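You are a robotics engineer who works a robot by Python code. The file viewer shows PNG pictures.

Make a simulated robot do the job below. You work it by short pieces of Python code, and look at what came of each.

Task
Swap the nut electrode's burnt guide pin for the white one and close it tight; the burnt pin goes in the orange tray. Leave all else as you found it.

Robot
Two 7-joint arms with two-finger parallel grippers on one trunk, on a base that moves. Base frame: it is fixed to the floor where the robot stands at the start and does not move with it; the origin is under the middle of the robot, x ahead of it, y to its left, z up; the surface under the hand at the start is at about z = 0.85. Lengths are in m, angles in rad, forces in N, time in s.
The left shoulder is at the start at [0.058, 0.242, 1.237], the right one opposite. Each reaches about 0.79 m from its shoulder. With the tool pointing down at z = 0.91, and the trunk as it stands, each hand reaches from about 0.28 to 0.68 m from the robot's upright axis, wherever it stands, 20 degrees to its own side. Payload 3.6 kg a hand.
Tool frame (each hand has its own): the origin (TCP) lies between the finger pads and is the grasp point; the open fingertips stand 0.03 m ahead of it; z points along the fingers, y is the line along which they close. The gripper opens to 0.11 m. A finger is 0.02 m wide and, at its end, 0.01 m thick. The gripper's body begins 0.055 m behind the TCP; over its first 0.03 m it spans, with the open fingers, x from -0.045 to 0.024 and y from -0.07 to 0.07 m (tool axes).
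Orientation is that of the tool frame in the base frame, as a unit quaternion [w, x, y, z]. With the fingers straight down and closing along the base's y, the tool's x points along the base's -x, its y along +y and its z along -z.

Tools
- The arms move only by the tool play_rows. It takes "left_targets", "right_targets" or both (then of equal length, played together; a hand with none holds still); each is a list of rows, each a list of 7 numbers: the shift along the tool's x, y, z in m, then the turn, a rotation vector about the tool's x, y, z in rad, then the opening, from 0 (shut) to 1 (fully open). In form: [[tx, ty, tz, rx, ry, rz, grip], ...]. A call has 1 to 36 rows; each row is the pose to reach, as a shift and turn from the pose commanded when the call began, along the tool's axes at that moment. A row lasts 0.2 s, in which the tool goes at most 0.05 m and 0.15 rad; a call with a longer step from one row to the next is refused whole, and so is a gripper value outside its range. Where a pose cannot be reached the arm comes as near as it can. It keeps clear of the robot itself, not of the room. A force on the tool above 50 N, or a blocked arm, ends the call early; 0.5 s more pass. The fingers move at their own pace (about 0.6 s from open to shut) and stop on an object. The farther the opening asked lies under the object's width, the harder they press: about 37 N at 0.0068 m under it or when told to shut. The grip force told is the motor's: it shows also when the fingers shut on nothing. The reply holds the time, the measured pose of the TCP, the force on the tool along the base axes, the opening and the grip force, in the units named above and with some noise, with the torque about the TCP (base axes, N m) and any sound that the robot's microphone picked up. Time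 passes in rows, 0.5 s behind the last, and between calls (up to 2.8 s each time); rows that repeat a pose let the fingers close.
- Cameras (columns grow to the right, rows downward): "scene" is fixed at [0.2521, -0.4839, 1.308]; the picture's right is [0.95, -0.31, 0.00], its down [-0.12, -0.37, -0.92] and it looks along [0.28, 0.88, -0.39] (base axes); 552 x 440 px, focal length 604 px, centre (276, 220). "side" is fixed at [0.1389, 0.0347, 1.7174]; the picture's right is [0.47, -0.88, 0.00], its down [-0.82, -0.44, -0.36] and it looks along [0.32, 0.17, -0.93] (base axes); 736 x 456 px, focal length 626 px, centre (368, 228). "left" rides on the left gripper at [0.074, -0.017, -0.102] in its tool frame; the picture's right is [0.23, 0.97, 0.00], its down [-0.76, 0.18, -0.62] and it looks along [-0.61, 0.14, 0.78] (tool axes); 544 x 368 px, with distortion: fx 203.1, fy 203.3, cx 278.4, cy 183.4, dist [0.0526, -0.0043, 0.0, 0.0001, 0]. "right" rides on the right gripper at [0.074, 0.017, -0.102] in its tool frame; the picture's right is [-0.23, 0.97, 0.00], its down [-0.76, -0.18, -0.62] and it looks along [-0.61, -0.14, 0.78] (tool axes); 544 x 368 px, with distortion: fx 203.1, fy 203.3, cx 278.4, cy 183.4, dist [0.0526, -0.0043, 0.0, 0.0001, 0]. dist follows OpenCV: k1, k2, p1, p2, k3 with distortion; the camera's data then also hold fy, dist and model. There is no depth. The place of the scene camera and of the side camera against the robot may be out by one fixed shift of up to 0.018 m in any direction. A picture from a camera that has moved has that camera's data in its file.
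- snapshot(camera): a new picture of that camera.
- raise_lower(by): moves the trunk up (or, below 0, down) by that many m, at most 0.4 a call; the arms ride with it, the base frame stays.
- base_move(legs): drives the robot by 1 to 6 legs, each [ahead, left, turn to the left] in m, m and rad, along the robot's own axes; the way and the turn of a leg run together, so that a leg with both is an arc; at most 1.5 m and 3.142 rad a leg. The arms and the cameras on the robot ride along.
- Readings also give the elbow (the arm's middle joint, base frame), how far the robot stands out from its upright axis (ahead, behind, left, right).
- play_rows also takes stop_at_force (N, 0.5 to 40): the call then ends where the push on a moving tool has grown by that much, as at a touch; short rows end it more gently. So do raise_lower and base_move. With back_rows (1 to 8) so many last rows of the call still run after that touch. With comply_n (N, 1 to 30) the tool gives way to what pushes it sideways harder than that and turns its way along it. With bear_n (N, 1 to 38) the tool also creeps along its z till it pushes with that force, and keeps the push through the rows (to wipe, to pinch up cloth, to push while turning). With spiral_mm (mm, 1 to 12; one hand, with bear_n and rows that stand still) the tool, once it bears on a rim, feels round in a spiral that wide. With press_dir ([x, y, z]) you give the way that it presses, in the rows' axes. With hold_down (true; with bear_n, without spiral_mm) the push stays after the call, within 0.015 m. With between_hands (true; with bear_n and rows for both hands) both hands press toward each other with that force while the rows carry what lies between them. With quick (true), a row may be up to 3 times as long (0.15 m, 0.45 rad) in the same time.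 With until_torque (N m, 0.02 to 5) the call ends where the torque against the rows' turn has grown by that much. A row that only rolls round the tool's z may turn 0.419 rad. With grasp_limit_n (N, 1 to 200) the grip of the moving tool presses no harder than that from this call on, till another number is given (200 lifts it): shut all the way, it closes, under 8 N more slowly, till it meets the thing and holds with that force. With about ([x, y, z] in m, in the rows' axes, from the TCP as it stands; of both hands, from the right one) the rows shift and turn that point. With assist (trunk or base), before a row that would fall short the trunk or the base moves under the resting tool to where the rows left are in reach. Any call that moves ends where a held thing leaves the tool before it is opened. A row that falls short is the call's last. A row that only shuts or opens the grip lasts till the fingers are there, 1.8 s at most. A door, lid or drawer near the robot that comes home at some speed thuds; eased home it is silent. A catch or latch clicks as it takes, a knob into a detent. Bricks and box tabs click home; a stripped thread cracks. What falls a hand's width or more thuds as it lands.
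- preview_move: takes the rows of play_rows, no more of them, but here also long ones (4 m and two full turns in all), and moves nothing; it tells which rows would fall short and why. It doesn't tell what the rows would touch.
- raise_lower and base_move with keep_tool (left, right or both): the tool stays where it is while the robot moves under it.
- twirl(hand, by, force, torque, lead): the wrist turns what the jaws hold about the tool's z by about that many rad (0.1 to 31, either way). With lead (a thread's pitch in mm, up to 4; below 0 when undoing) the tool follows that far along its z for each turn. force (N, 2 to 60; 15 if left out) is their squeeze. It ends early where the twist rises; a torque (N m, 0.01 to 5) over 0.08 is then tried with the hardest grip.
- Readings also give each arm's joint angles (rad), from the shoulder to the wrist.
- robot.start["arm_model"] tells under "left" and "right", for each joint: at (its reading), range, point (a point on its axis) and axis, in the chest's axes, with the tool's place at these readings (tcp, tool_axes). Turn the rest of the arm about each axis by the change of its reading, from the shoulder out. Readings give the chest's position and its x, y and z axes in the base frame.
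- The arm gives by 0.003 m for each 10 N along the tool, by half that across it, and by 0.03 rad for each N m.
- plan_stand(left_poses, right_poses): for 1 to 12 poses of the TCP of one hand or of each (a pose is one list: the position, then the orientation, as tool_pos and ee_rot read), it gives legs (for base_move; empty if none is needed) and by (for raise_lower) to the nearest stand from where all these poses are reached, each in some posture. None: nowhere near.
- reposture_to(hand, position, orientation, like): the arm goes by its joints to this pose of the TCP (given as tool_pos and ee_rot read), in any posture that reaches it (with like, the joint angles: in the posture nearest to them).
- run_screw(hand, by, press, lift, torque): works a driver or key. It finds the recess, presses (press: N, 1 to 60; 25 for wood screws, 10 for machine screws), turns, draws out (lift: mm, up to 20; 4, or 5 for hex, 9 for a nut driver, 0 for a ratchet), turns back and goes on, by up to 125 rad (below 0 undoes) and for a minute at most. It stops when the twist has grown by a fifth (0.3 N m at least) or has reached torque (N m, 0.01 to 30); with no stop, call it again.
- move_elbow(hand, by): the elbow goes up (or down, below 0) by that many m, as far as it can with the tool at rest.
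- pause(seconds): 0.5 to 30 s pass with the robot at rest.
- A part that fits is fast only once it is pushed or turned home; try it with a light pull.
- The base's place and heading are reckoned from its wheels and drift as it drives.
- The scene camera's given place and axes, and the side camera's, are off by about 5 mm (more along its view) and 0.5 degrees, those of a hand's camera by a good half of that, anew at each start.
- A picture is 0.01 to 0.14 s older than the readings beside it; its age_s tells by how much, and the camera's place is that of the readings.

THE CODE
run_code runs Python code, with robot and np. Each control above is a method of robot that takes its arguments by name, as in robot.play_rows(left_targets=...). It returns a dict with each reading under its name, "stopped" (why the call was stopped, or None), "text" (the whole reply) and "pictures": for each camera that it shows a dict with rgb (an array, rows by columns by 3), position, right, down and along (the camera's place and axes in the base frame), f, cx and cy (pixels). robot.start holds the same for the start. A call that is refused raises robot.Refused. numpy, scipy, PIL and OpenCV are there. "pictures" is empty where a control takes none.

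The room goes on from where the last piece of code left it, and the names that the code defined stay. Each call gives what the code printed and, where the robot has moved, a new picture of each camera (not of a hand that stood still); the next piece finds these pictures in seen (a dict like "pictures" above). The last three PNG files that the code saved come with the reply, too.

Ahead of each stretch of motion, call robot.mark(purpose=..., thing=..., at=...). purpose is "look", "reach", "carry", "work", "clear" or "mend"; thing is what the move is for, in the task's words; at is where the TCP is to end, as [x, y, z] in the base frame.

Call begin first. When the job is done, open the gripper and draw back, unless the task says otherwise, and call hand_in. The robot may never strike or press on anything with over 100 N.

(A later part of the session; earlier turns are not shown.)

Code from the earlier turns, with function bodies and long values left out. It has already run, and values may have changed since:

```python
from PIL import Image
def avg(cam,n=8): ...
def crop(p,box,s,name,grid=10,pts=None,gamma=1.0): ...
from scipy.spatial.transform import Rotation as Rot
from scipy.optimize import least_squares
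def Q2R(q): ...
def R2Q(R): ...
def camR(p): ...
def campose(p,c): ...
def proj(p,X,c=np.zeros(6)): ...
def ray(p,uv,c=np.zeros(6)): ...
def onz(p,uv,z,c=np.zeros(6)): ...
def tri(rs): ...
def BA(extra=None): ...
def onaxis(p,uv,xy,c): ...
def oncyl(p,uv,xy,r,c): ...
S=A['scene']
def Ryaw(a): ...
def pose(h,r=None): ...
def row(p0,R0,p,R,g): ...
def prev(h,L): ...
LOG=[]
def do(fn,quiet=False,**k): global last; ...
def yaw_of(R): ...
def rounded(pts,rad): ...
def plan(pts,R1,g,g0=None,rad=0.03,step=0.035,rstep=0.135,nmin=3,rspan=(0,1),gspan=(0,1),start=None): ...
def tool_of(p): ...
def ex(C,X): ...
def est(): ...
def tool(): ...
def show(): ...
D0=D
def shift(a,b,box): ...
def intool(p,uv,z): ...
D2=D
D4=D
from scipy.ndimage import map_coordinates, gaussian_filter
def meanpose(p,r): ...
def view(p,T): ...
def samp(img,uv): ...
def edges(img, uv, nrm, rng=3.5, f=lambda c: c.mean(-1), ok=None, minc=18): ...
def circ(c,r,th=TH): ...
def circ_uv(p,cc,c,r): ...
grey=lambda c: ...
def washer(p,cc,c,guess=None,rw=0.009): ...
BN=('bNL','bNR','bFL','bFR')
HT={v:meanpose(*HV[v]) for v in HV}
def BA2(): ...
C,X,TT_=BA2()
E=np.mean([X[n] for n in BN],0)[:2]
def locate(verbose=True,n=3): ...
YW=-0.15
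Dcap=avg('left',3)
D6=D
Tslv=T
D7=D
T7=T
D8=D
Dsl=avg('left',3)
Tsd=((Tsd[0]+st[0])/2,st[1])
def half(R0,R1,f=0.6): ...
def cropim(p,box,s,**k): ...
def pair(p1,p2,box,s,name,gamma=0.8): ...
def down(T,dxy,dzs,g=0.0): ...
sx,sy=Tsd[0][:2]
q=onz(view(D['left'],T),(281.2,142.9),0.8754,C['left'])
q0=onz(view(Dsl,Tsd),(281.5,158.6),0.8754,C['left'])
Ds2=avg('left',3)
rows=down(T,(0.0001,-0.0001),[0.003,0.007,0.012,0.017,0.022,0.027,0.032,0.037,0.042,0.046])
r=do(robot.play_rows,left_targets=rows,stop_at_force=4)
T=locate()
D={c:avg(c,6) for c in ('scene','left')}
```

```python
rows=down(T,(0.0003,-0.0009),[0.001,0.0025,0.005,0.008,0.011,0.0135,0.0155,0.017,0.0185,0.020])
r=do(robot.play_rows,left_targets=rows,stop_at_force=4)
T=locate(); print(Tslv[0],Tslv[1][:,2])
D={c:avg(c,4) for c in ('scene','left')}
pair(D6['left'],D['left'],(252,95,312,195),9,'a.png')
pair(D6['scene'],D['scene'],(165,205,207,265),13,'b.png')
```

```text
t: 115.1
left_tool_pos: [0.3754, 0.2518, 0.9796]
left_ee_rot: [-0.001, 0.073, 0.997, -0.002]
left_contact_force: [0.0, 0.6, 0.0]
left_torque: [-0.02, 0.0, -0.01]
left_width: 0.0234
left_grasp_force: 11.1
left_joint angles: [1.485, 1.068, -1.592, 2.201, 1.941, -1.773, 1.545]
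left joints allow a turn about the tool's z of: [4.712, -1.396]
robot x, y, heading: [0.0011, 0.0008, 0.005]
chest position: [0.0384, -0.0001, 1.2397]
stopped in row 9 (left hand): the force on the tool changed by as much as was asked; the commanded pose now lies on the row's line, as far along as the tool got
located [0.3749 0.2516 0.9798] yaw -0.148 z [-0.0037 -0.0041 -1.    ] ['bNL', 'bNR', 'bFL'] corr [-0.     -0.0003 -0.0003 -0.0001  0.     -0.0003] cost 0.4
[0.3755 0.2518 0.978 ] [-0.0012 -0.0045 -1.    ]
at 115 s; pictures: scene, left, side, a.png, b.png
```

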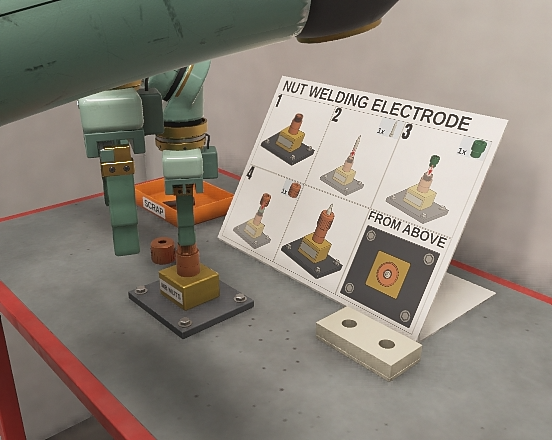

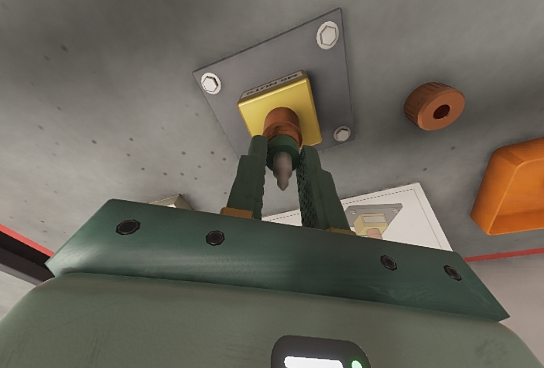

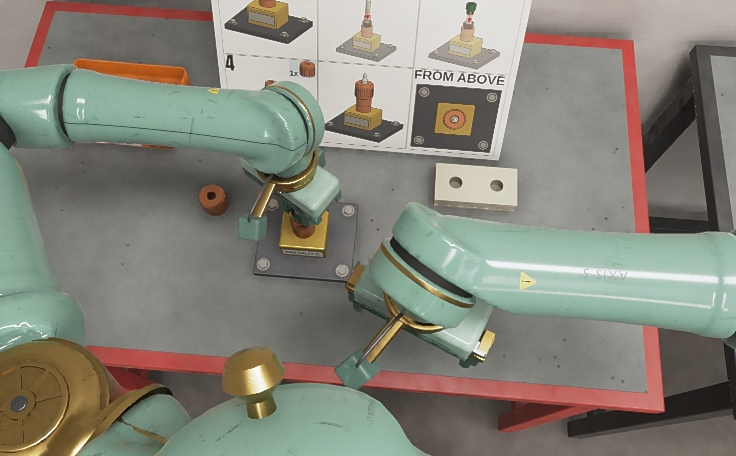

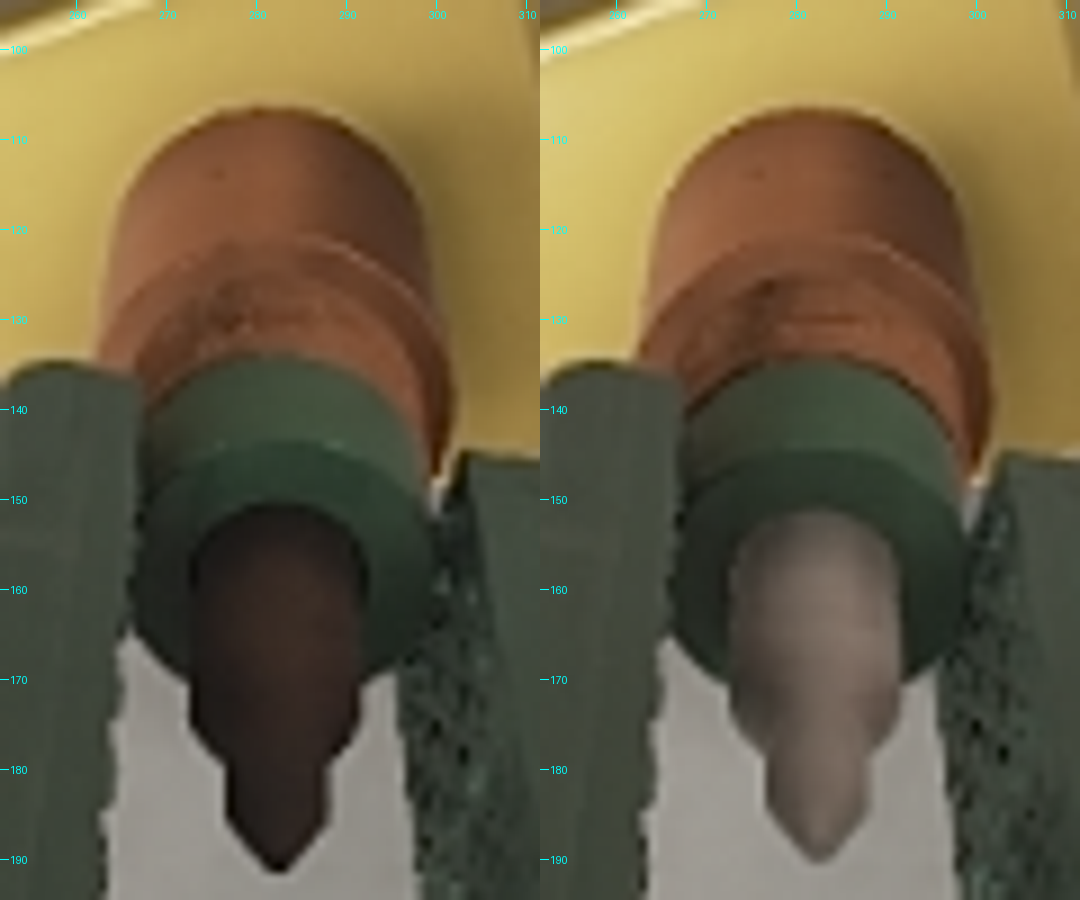

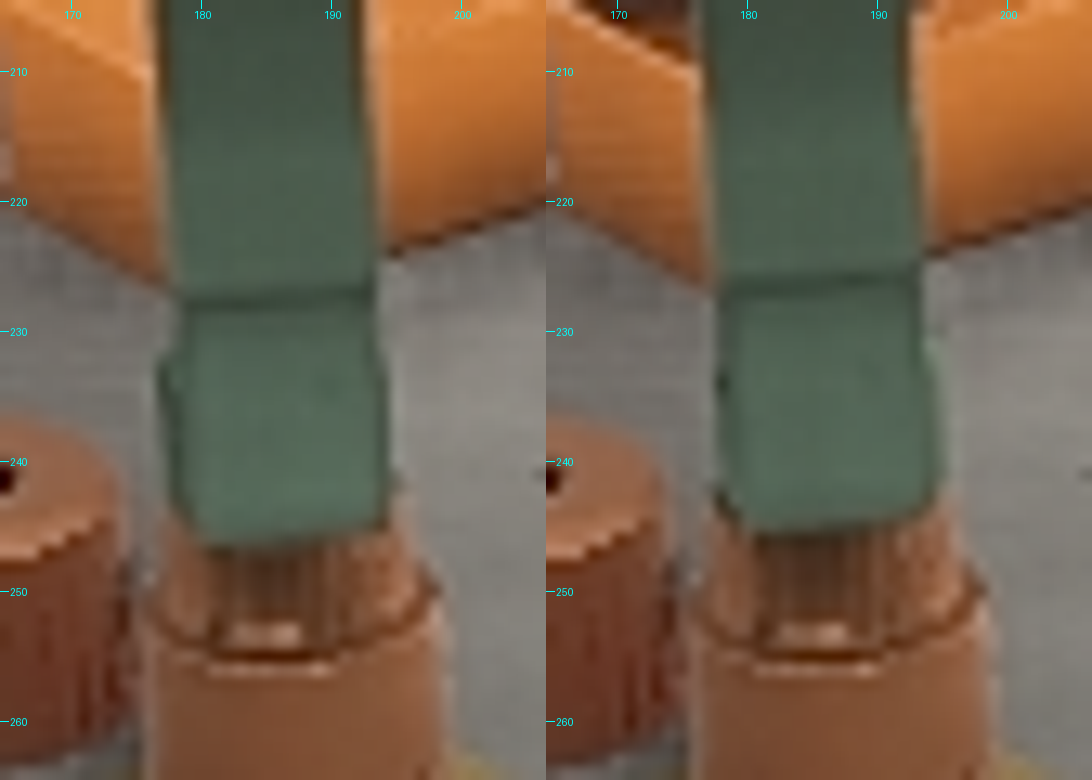

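```python
robot.mark(purpose='clear',thing="nut electrode's green sleeve",at=[float(E[0]),float(E[1]),0.98])
r=do(robot.play_rows,left_targets=[[0,0,0,0,0,0,0.36]],quiet=True); print(r['left_width'],r['stopped'])
capc=onz(view(Dcap,HT['d4']),(282.5,174.6),0.8842-0.0025,C['left']); print(capc)
sx,sy=capc[:2]
robot.mark(purpose='reach',thing="nut electrode's cap",at=[float(sx),float(sy),0.8845])
rows=plan([[T[0][0],T[0][1],1.05],[sx,sy,1.04],[sx,sy,0.918]],half(T[1],Ryaw(YW),0.5),0.52,g0=0.36,gspan=(0.15,0.6),rad=[0.028,0.08],step=0.038,start=T)
r=do(robot.play_rows,left_targets=rows)
T=locate()
D={c:avg(c,5) for c in ('scene','left')}
crop(D['left'],(240,100,325,190),9,'a.png',pts=proj(view(D['left'],T),np.r_[circ(capc,0.017),circ(capc,0.007)],C['left']))
pair(D4['scene'],D['scene'],(165,200,207,265),13,'b.png')
```

```text
0.0392 None
[0.3588 0.4008 0.8817]
t: 118.6
left_tool_pos: [0.3587, 0.4009, 0.9178]
left_ee_rot: [0.002, 0.075, 0.997, 0.001]
left_contact_force: [0.6, -0.1, 0.1]
left_torque: [0.04, 0.02, 0.02]
left_width: 0.056
left_grasp_force: 0.1
left_joint angles: [1.312, 1.421, -1.62, 2.047, 1.745, -1.464, 0.942]
left joints allow a turn about the tool's z of: [3.84, -1.92]
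robot x, y, heading: [0.0011, 0.0008, 0.005]
chest position: [0.0385, 0.0, 1.2397]
located [0.3581 0.4011 0.9178] yaw -0.150 z [ 0.0027  0.0009 -1.    ] ['bNL', 'bFL'] corr [-0.0007  0.0001  0.0004 -0.0003  0.0006  0.0007] cost 2.7
at 119 s; pictures: scene, left, side, a.png, b.png
```

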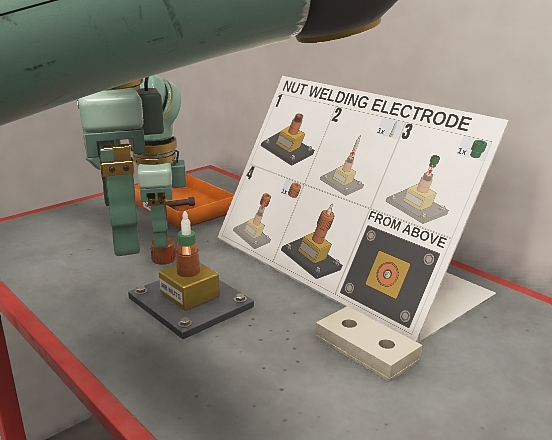

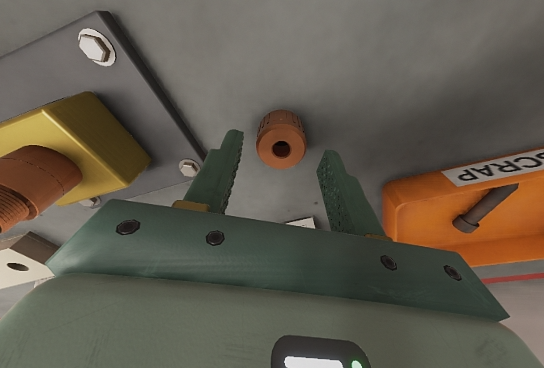

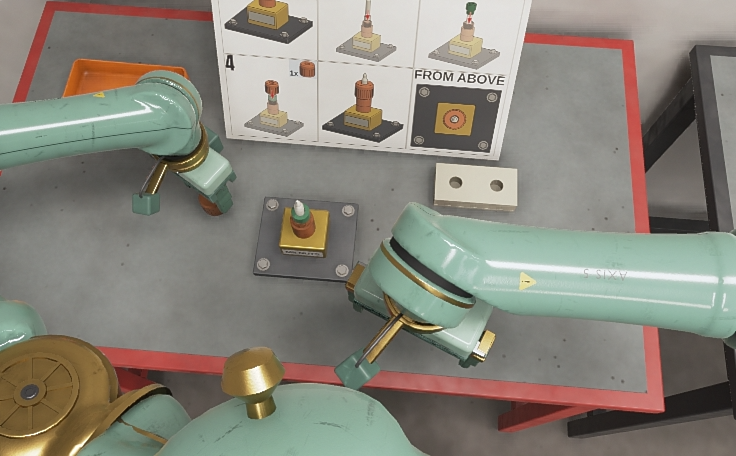

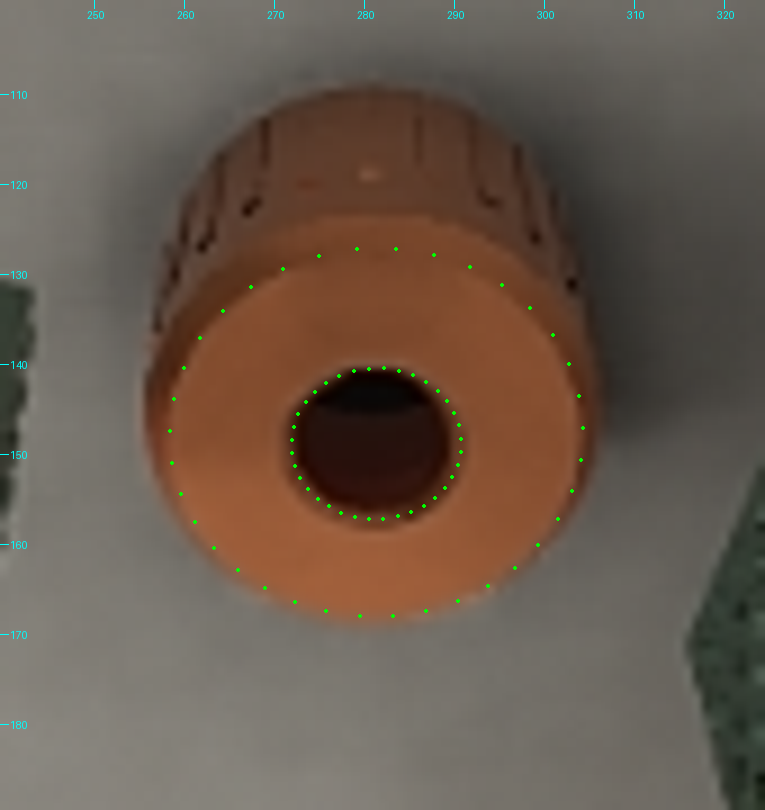

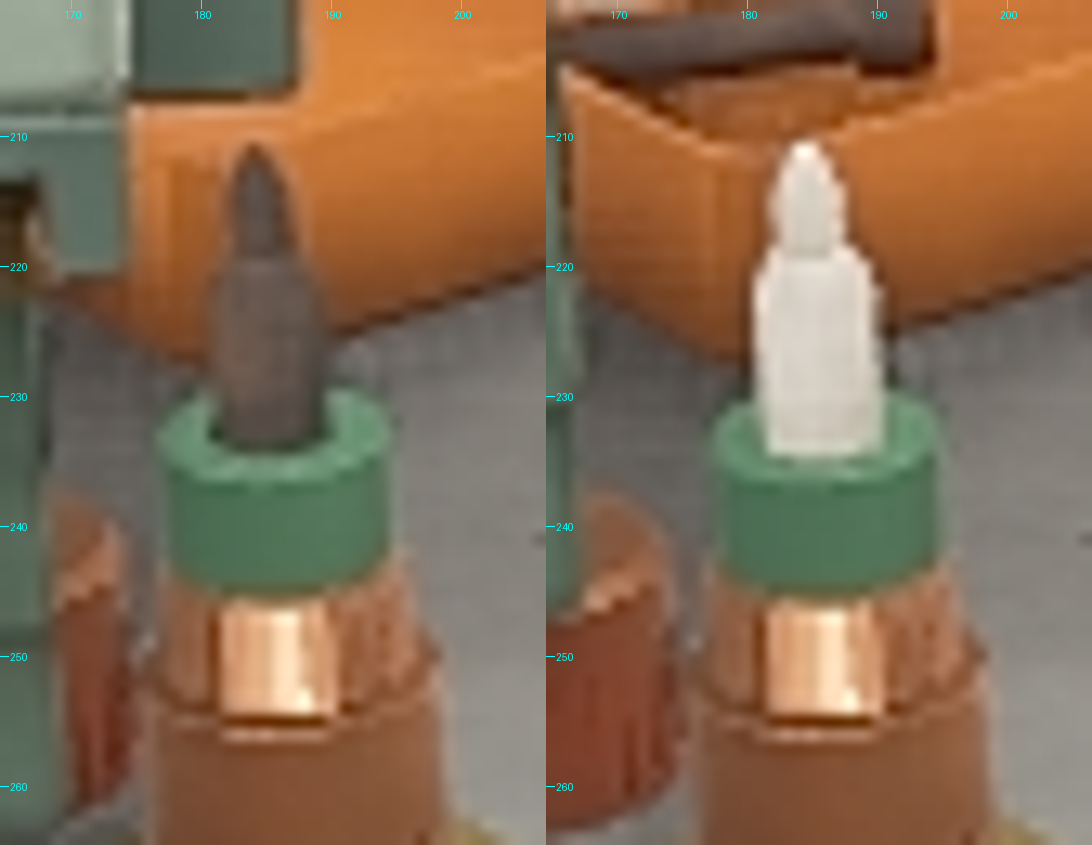

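```python
rows=plan([[capc[0]+0.0002,capc[1]-0.0002,0.8842]],None,0.47,g0=0.51,step=0.014,start=T)
rows.append(rows[-1][:6]+[0.0])
r=do(robot.play_rows,left_targets=rows,grasp_limit_n=22)
T=locate(); Dc2=avg('left',3)
pair(D4['left'],Dc2,(245,115,320,205),7,'c.png')
assert 0.036<r['left_width']<0.04
robot.mark(purpose='carry',thing="nut electrode's cap",at=[float(E[0]),float(E[1]),0.974])
rows=plan([[T[0][0],T[0][1],1.05],[E[0],E[1],1.05],[E[0],E[1],1.031]],Rot.from_euler('z',0.845-yaw_of(T[1])).as_matrix()@T[1],0.0,rad=[0.08,0.02],step=0.036,rspan=(0.1,0.95),start=T)
print(len(rows),robot.preview_move(left_targets=rows)['text'])
r=do(robot.play_rows,left_targets=rows)
T=locate()
D={c:avg(c,6) for c in ('scene','left')}
crop(D['left'],(240,85,325,205),8,'a.png',gamma=0.8,pts=proj(view(D['left'],T),np.r_[circ(np.r_[E,T[0][2]-0.0025],0.017),circ(np.r_[E,T[0][2]-0.0025],0.007)],C['left']))
crop(D['scene'],(160,170,212,265),11,'b.png',pts=proj(S,np.r_[circ(np.r_[E,T[0][2]-0.034],0.019),circ(np.r_[E,T[0][2]-0.0025],0.007)],C['scene']))
```

```text
t: 120.5
left_tool_pos: [0.3603, 0.4014, 0.8842]
left_ee_rot: [0.0, 0.075, 0.997, 0.001]
left_contact_force: [-1.2, 0.4, -0.1]
left_torque: [-0.02, -0.01, 0.01]
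left_width: 0.0371
left_grasp_force: 23.1
left_joint angles: [1.244, 1.374, -1.642, 1.984, 1.662, -1.365, 0.913]
left joints allow a turn about the tool's z of: [3.84, -2.094]
robot x, y, heading: [0.0011, 0.0008, 0.005]
chest position: [0.0385, 0.0002, 1.2397]
located [0.3592 0.4011 0.8838] yaw -0.150 z [-0.001   0.0003 -1.    ] ['bFL'] corr [-0.0006 -0.0006 -0.0002 -0.      0.     -0.0001] cost 0.8
12 every row is in reach
t: 123.2
left_tool_pos: [0.3739, 0.2503, 1.0308]
left_ee_rot: [0.002, -0.413, 0.911, -0.001]
left_contact_force: [-0.8, -0.1, -1.7]
left_torque: [-0.01, -0.01, 0.0]
left_width: 0.0371
left_grasp_force: 23.1
left_joint angles: [1.651, 1.073, -1.597, 2.232, 2.124, -1.868, 2.604]
left joints allow a turn about the tool's z of: [6.109, -0.524]
robot x, y, heading: [0.0011, 0.0008, 0.005]
chest position: [0.0386, 0.0001, 1.2397]
located [0.3746 0.2495 1.0318] yaw 0.849 z [ 0.0039 -0.0009 -1.    ] ['bNL', 'bNR', 'bFR'] corr [-0.0001 -0.0007  0.0005 -0.0002  0.0001 -0.0005] cost 1.4
at 123 s; pictures: scene, left, side, c.png, a.png, b.png
```

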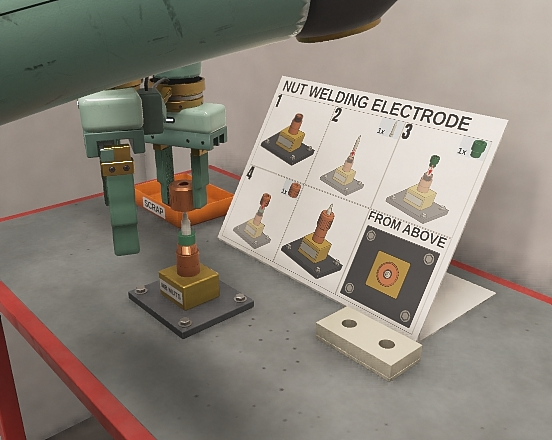

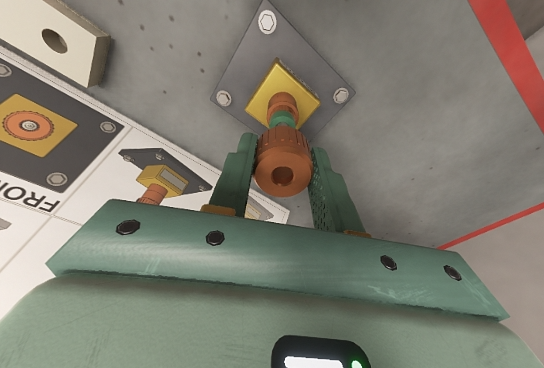

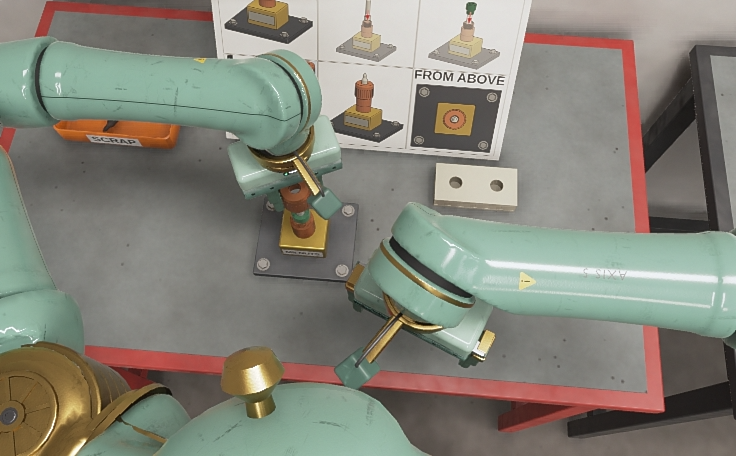

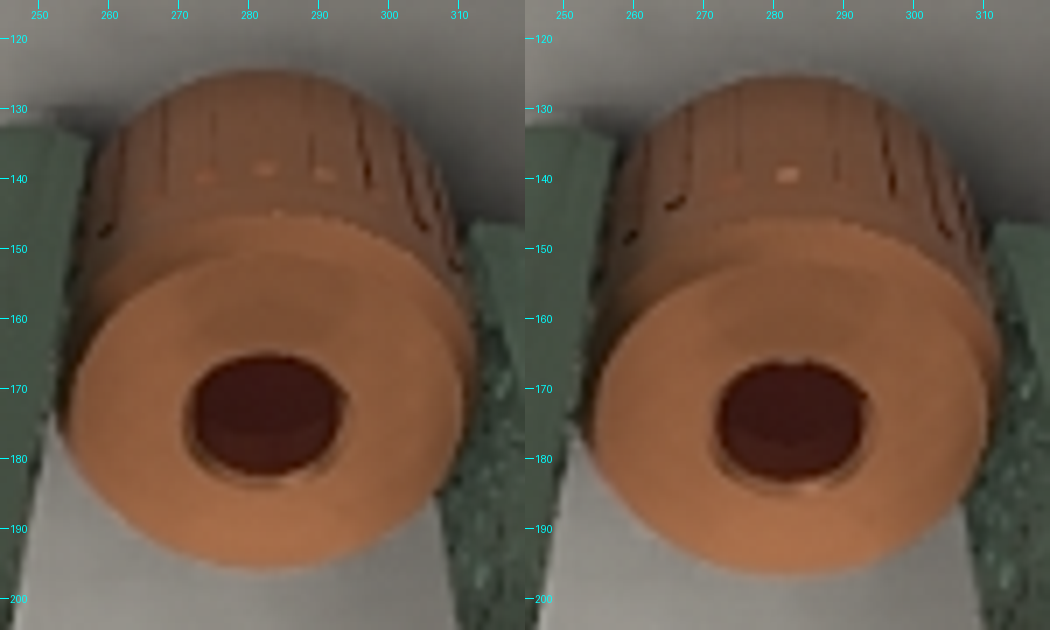

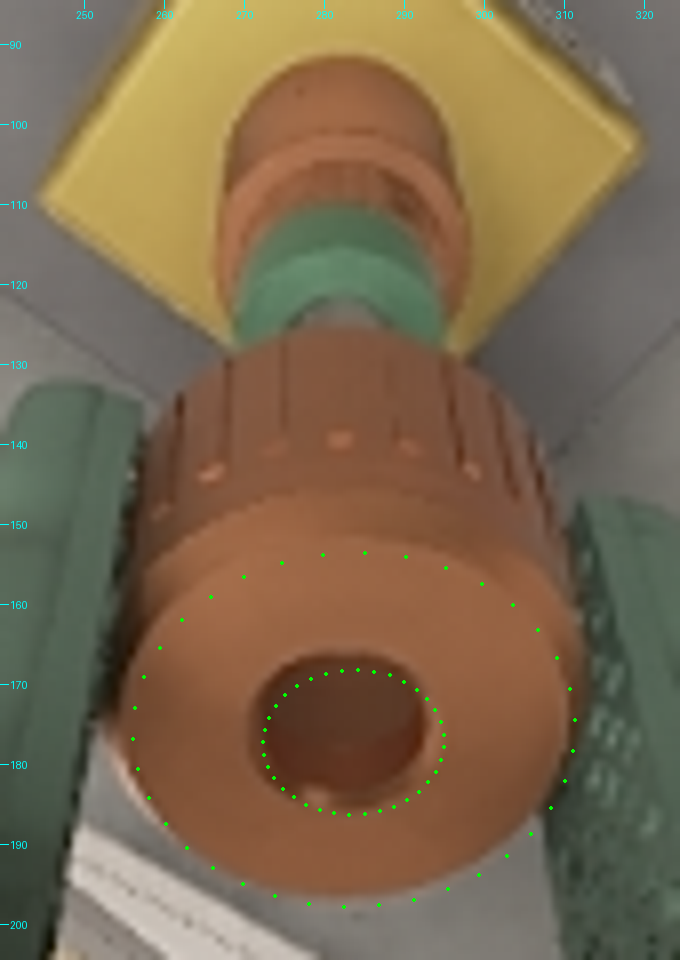

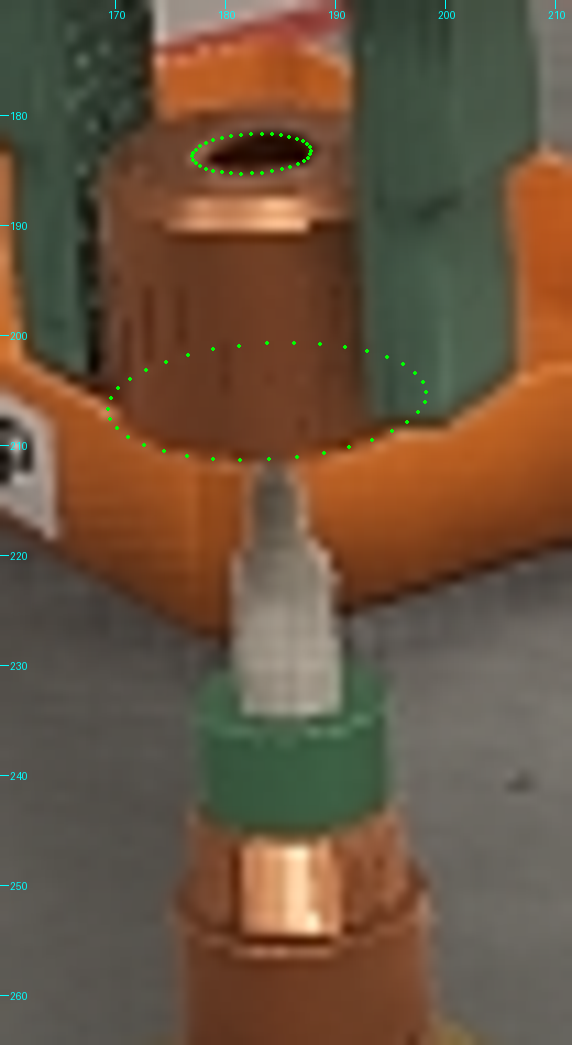

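```python
rows=plan([[E[0],E[1]-0.0002,T[0][2]-0.012],[E[0],E[1]-0.0002,0.998]],None,0.0,step=0.012,rad=0.005,start=T)
r=do(robot.play_rows,left_targets=rows,quiet=True); print(r['left_contact_force'])
T=locate()
d=E-(T[0]+T[1][:,2]*0.025)[:2]; print(d)
assert np.linalg.norm(d)<0.002
d=d*0.8; h=T[0][2]-0.9695
rows=down(T,d,[0.0015,0.004,0.008,0.012,0.016,0.019,0.0215,h-0.0045,h-0.003,h-0.0015,h])
r=do(robot.play_rows,left_targets=rows,stop_at_force=5)
T=locate()
D={c:avg(c,6) for c in ('scene','left')}
pair(D2['left'],D['left'],(245,95,320,205),7,'a.png')
pair(D2['scene'],D['scene'],(160,200,212,270),11,'b.png')
```

```text
[0.9, -0.3, -2.1]
located [0.3751 0.2521 0.9975] yaw 0.847 z [ 0.0025 -0.0006 -1.    ] ['bNL', 'bNR', 'bFR'] corr [-0.001   0.0012  0.0002  0.0003  0.0003  0.    ] cost 2.8
[-0.0003 -0.0007]
t: 127.5
left_tool_pos: [0.3738, 0.2525, 0.9725]
left_ee_rot: [0.0, -0.411, 0.911, 0.0]
left_contact_force: [-1.4, -0.9, -1.1]
left_torque: [-0.04, 0.08, 0.02]
left_width: 0.0368
left_grasp_force: 22.7
left_joint angles: [1.494, 1.063, -1.627, 2.199, 1.909, -1.747, 2.536]
left joints allow a turn about the tool's z of: [5.934, -0.524]
robot x, y, heading: [0.0011, 0.0008, 0.005]
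chest position: [0.0384, -0.0001, 1.2397]
stopped in row 11 (left hand): the force on the tool changed by as much as was asked; the commanded pose now lies on the row's line, as far along as the tool got
located [0.3747 0.2513 0.973 ] yaw 0.847 z [ 0.0002 -0.0014 -1.    ] ['bNL', 'bNR', 'bFR'] corr [ 0.0003 -0.0001  0.0004 -0.     -0.0001 -0.0004] cost 0.6
at 127 s; pictures: scene, left, side, a.png, b.png
```

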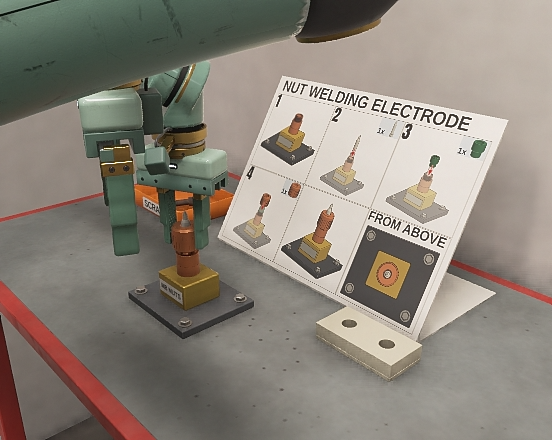

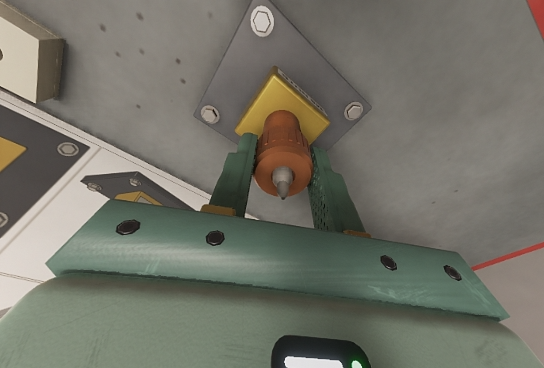

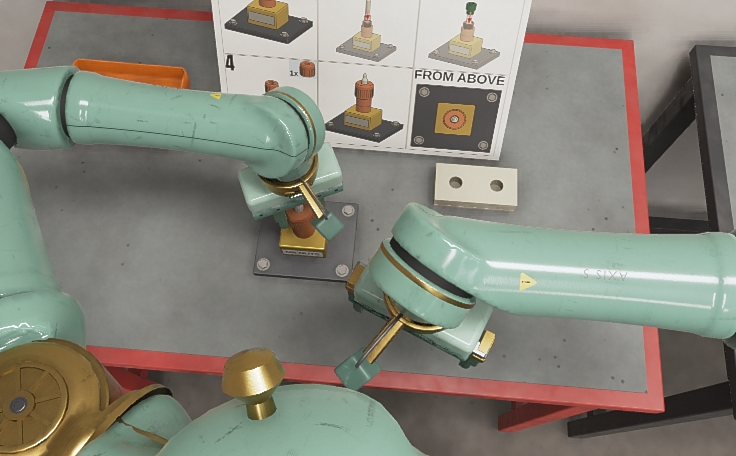

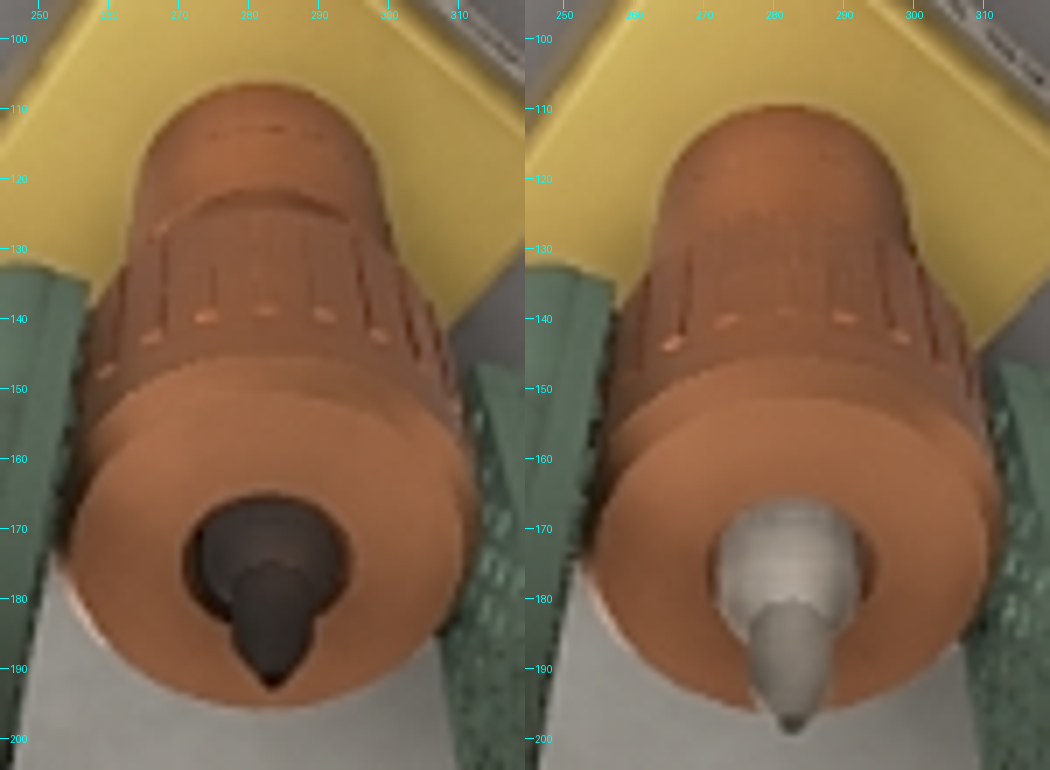

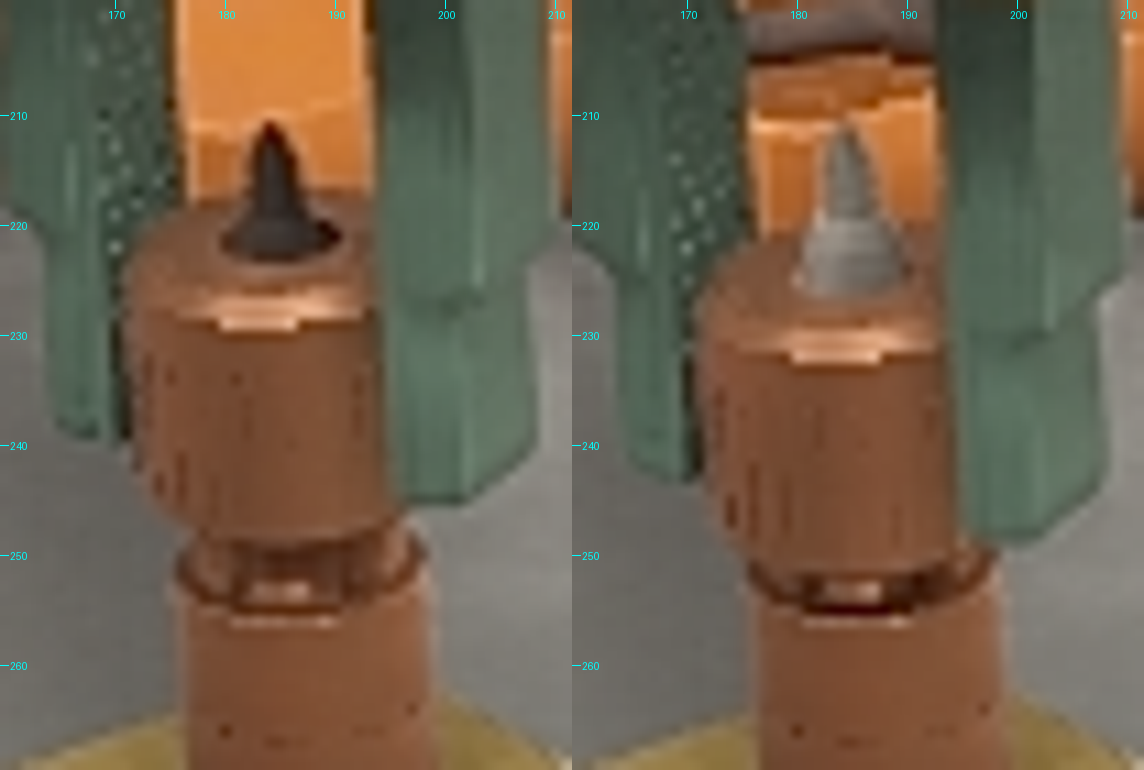

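```python
D14=D
robot.mark(purpose='work',thing="nut electrode's cap",at=[float(E[0]),float(E[1]),0.968])
r=do(robot.twirl,hand='left',by=26,force=25,torque=1.0,lead=1.5)
T=locate()
D={c:avg(c,6) for c in ('scene','left')}
crop(D['left'],(190,60,370,240),5,'a.png')
pair(D0['scene'],D['scene'],(160,200,212,270),11,'b.png')
```

```text
t: 187.2
left_tool_pos: [0.3734, 0.2515, 0.9706]
left_ee_rot: [0.0, 0.899, 0.437, 0.001]
left_contact_force: [0.4, -0.7, 0.3]
left_mean force: [-0.2, 0.04, -0.9]
left_torque: [-0.03, -0.01, 0.0]
left_width: 0.0572
left_grasp_force: 0.0
left_joint angles: [1.288, 1.056, -1.391, 2.197, 1.925, -1.885, -0.504]
robot x, y, heading: [0.0011, 0.0008, 0.005]
chest position: [0.0385, 0.0001, 1.2397]
fingers rolled: 22.393
strokes: 10
stopped: it turns too hard, or the strokes slip, at about 0.76 N m
located [0.3748 0.2515 0.971 ] yaw -2.236 z [ 0.002   0.0028 -1.    ] ['bNL', 'bFR'] corr [ 0.0005  0.0008  0.0002  0.0002 -0.0001 -0.0001] cost 1.1
at 187 s; pictures: scene, left, side, a.png, b.png
```

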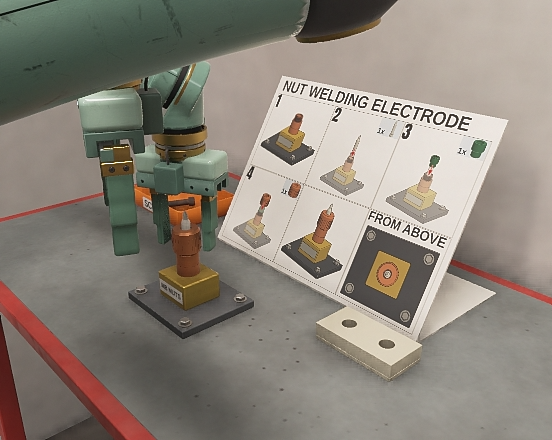

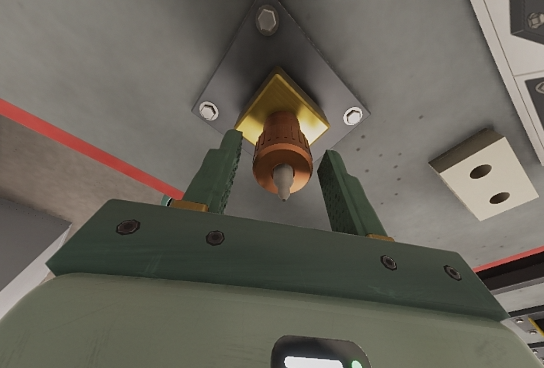

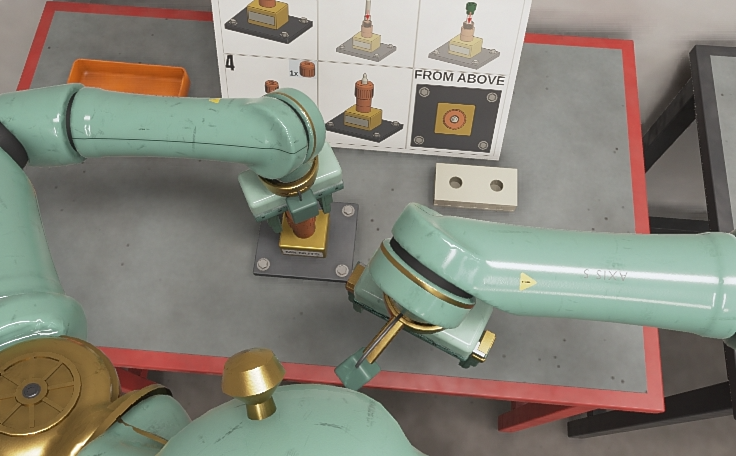

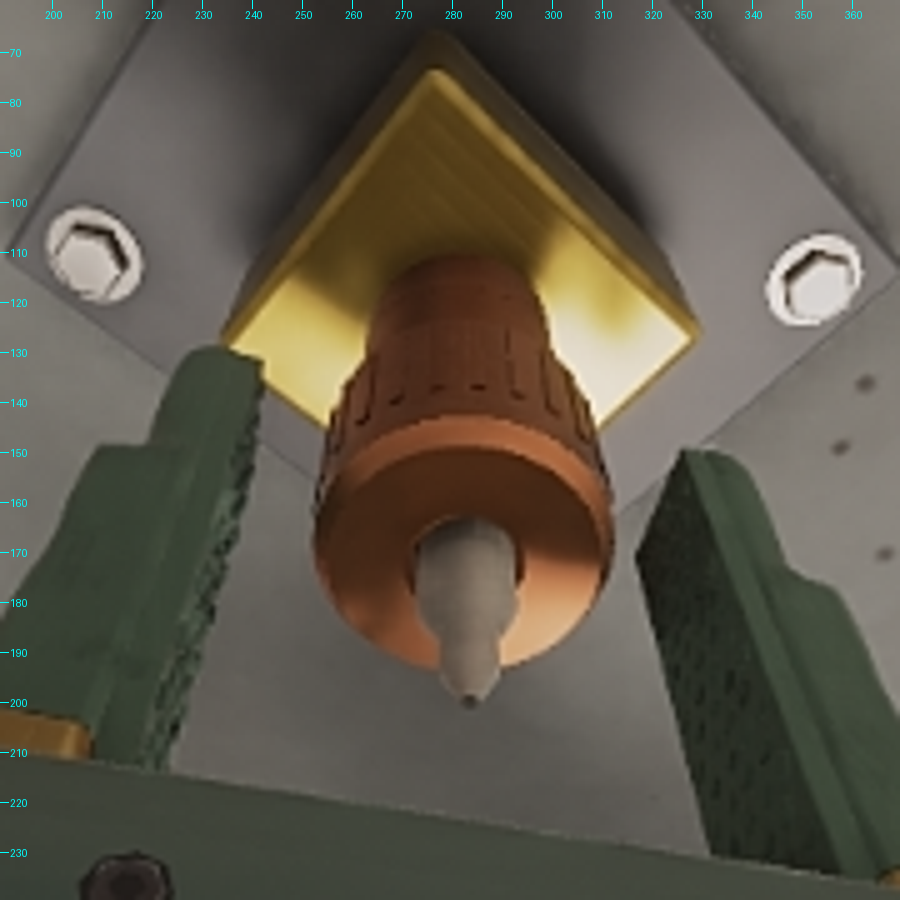

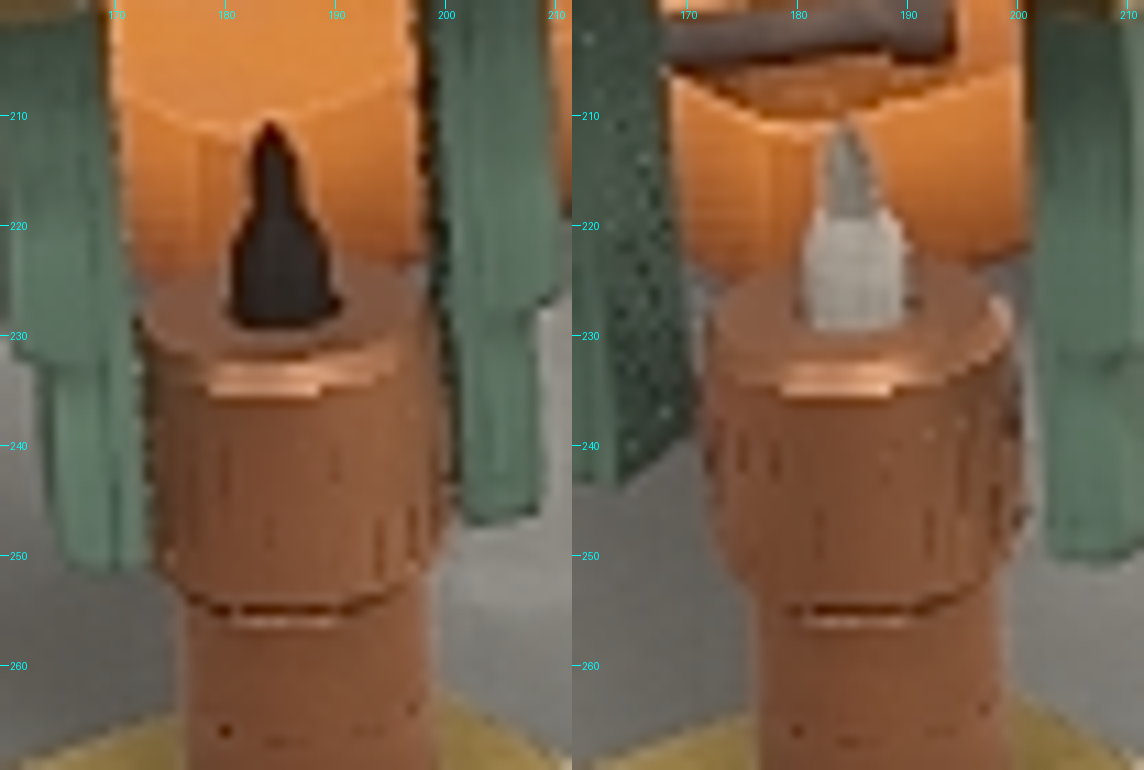

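```python
D15=D
print(shift(D0['scene'],D['scene'],(175,231,196,242)))
r=do(robot.play_rows,left_targets=[[0,0,0.001,0,0,0,0.0]],grasp_limit_n=200)
y0=yaw_of(est()[1]); Dg=avg('left',4)
r=do(robot.play_rows,left_targets=[[0,0,0,0,0,0.04*i,0.0] for i in range(1,13)],until_torque=1.0)
print('turned',y0-yaw_of(est()[1]))
D={c:avg(c,5) for c in ('scene','left')}
pair(Dg,D['left'],(245,105,320,205),7,'a.png')
pair(D15['scene'],D['scene'],(160,200,212,270),11,'b.png')
```

```text
[ 0.844 -1.4   -0.   ]
t: 188.0
left_tool_pos: [0.3737, 0.2515, 0.9717]
left_ee_rot: [0.001, 0.899, 0.438, 0.001]
left_contact_force: [2.2, -2.8, 0.5]
left_torque: [-0.2, -0.16, -0.05]
left_width: 0.0371
left_grasp_force: 36.6
left_joint angles: [1.285, 1.058, -1.391, 2.199, 1.92, -1.881, -0.506]
left joints allow a turn about the tool's z of: [2.618, -3.491]
robot x, y, heading: [0.0011, 0.0008, 0.005]
chest position: [0.0387, -0.0003, 1.2397]
t: 191.2
left_tool_pos: [0.3742, 0.2517, 0.9714]
left_ee_rot: [0.0, 0.977, 0.212, 0.002]
left_contact_force: [-0.5, 0.8, 2.0]
left_torque: [-0.07, 0.05, -0.05]
left_width: 0.0362
left_grasp_force: 33.1
left_joint angles: [1.248, 1.052, -1.347, 2.197, 1.922, -1.908, -0.979]
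left joints allow a turn about the tool's z of: [2.094, -4.014]
robot x, y, heading: [0.0011, 0.0008, 0.005]
chest position: [0.0384, 0.0, 1.2397]
turned 0.4799569363903733
at 191 s; pictures: scene, left, side, a.png, b.png
```

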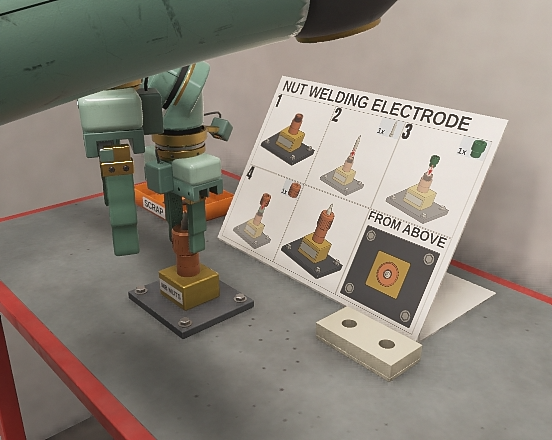

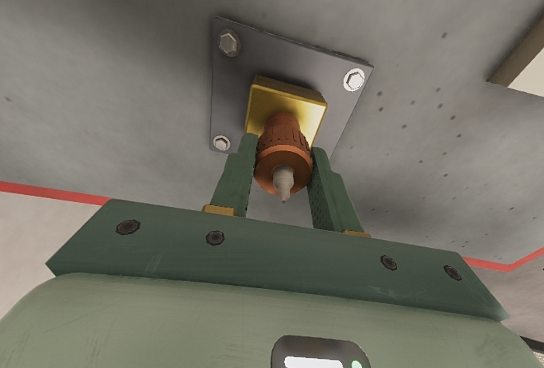

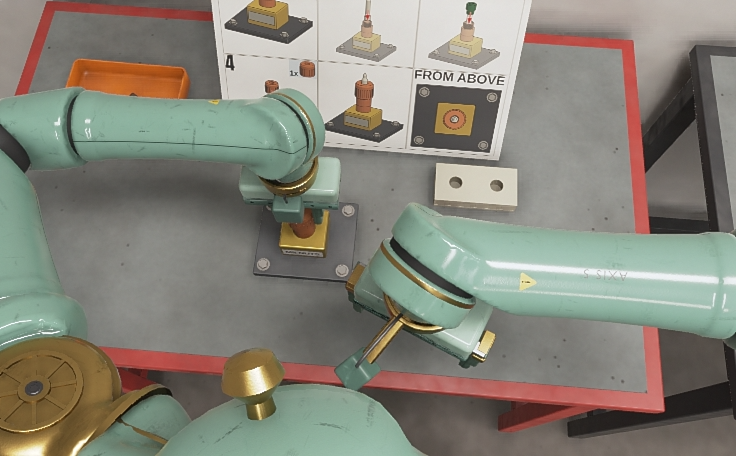

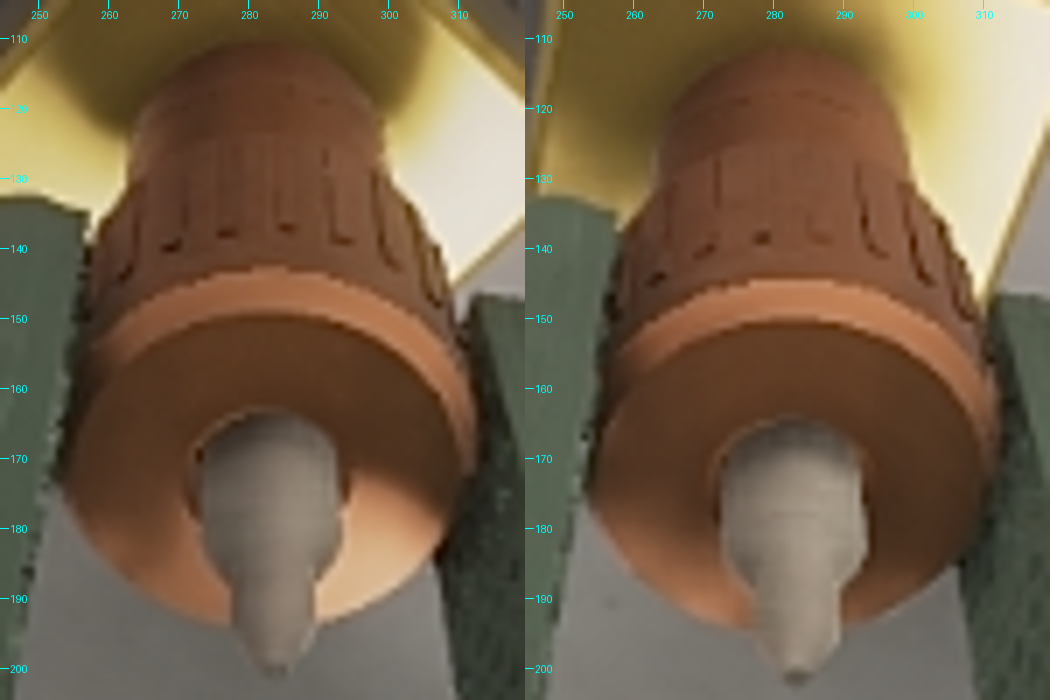

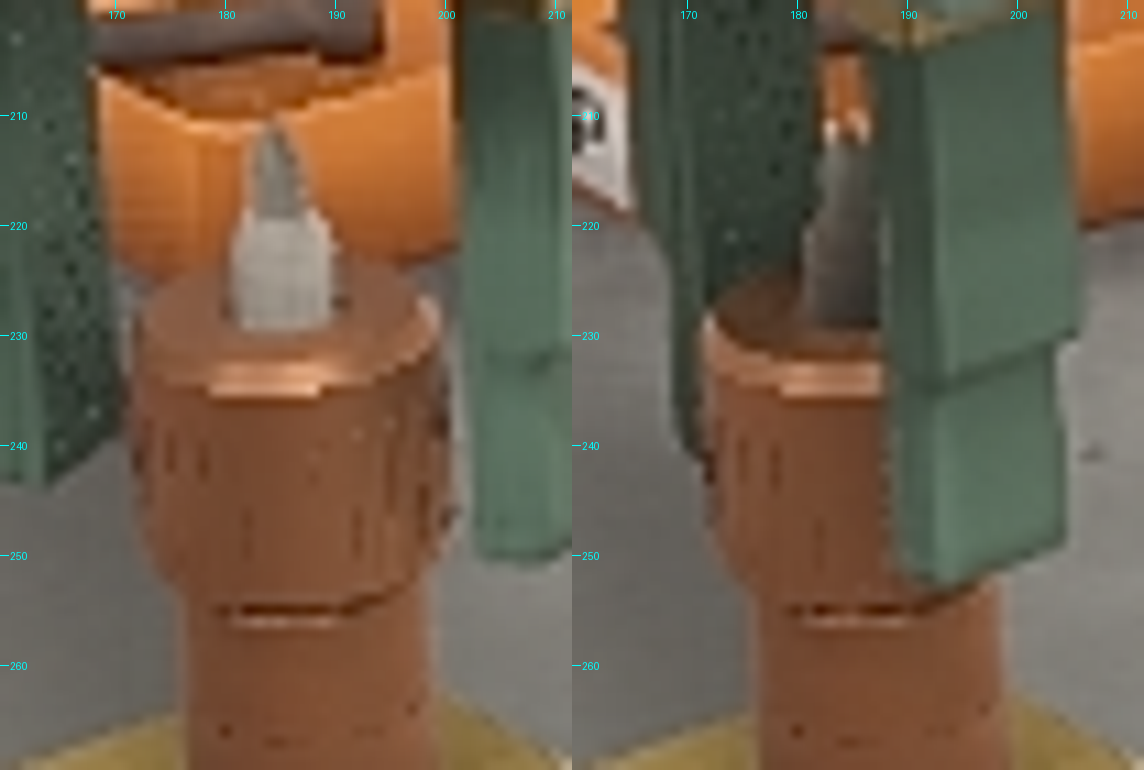

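```python
def locp(p,r):
    T=meanpose(p,r); q=view(p,T); ob={}
    for b in BN:
        w=washer(q,C['left'],X[b])
        if w is not None and w[2]>=20 and w[3]<0.3: ob[b]=w[0]
    mk=lambda x:(T[0]+x[:3],Rot.from_rotvec(x[3:]).as_matrix()@T[1])
    s=least_squares(lambda x:np.concatenate([x[:3]/0.0007,x[3:]/0.001]+[(proj(view(p,mk(x)),X[b],C['left'])-uv)/0.15 for b,uv in ob.items()]),np.zeros(6),x_scale=0.001)
    return view(p,mk(s.x))
def unwrap(q,a0=-0.6,a1=2.4):
    th=np.linspace(a0,a1,1100); z=np.linspace(0.966,0.934,130)
    P3=np.stack([E[0]+0.0194*np.cos(th)[None]+0*z[:,None],E[1]+0.0194*np.sin(th)[None]+0*z[:,None],z[:,None]+0*th[None]],-1)
    im=samp(q['rgb'],proj(q,P3.reshape(-1,3),C['left']).reshape(130,1100,2))[...,0]
    return np.clip(128+7*(im-gaussian_filter(im,30)),0,255)
U=[unwrap(locp(*a)) for a in ((D0['left'],LOG[1]),(Dg,LOG[-2]),(D['left'],LOG[-1]))]
Image.fromarray(np.vstack(U).astype(np.uint8)).resize((1100,780)).save('a.png')
print(LOG[-1]['text'][-300:]); print([l for r_ in LOG for l in r_['text'].split('\n') if 'sound' in l or 'heard' in l or 'crack' in l or 'thud' in l])
```

```text
turn about the tool's z of: [2.094, -4.014]
trunk travel left (down, up): [-0.352, 0.411]
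robot x, y, heading: [0.0011, 0.0008, 0.005]
stands out: [0.46, 0.27, 0.565, 0.302]
chest position: [0.0384, 0.0, 1.2397]
chest axes: [[0.9945, -0.0001, -0.1049], [0.0, 1.0, -0.0001], [0.1049, 0.0001, 0.9945]]
[]
at 191 s; pictures: a.png
```

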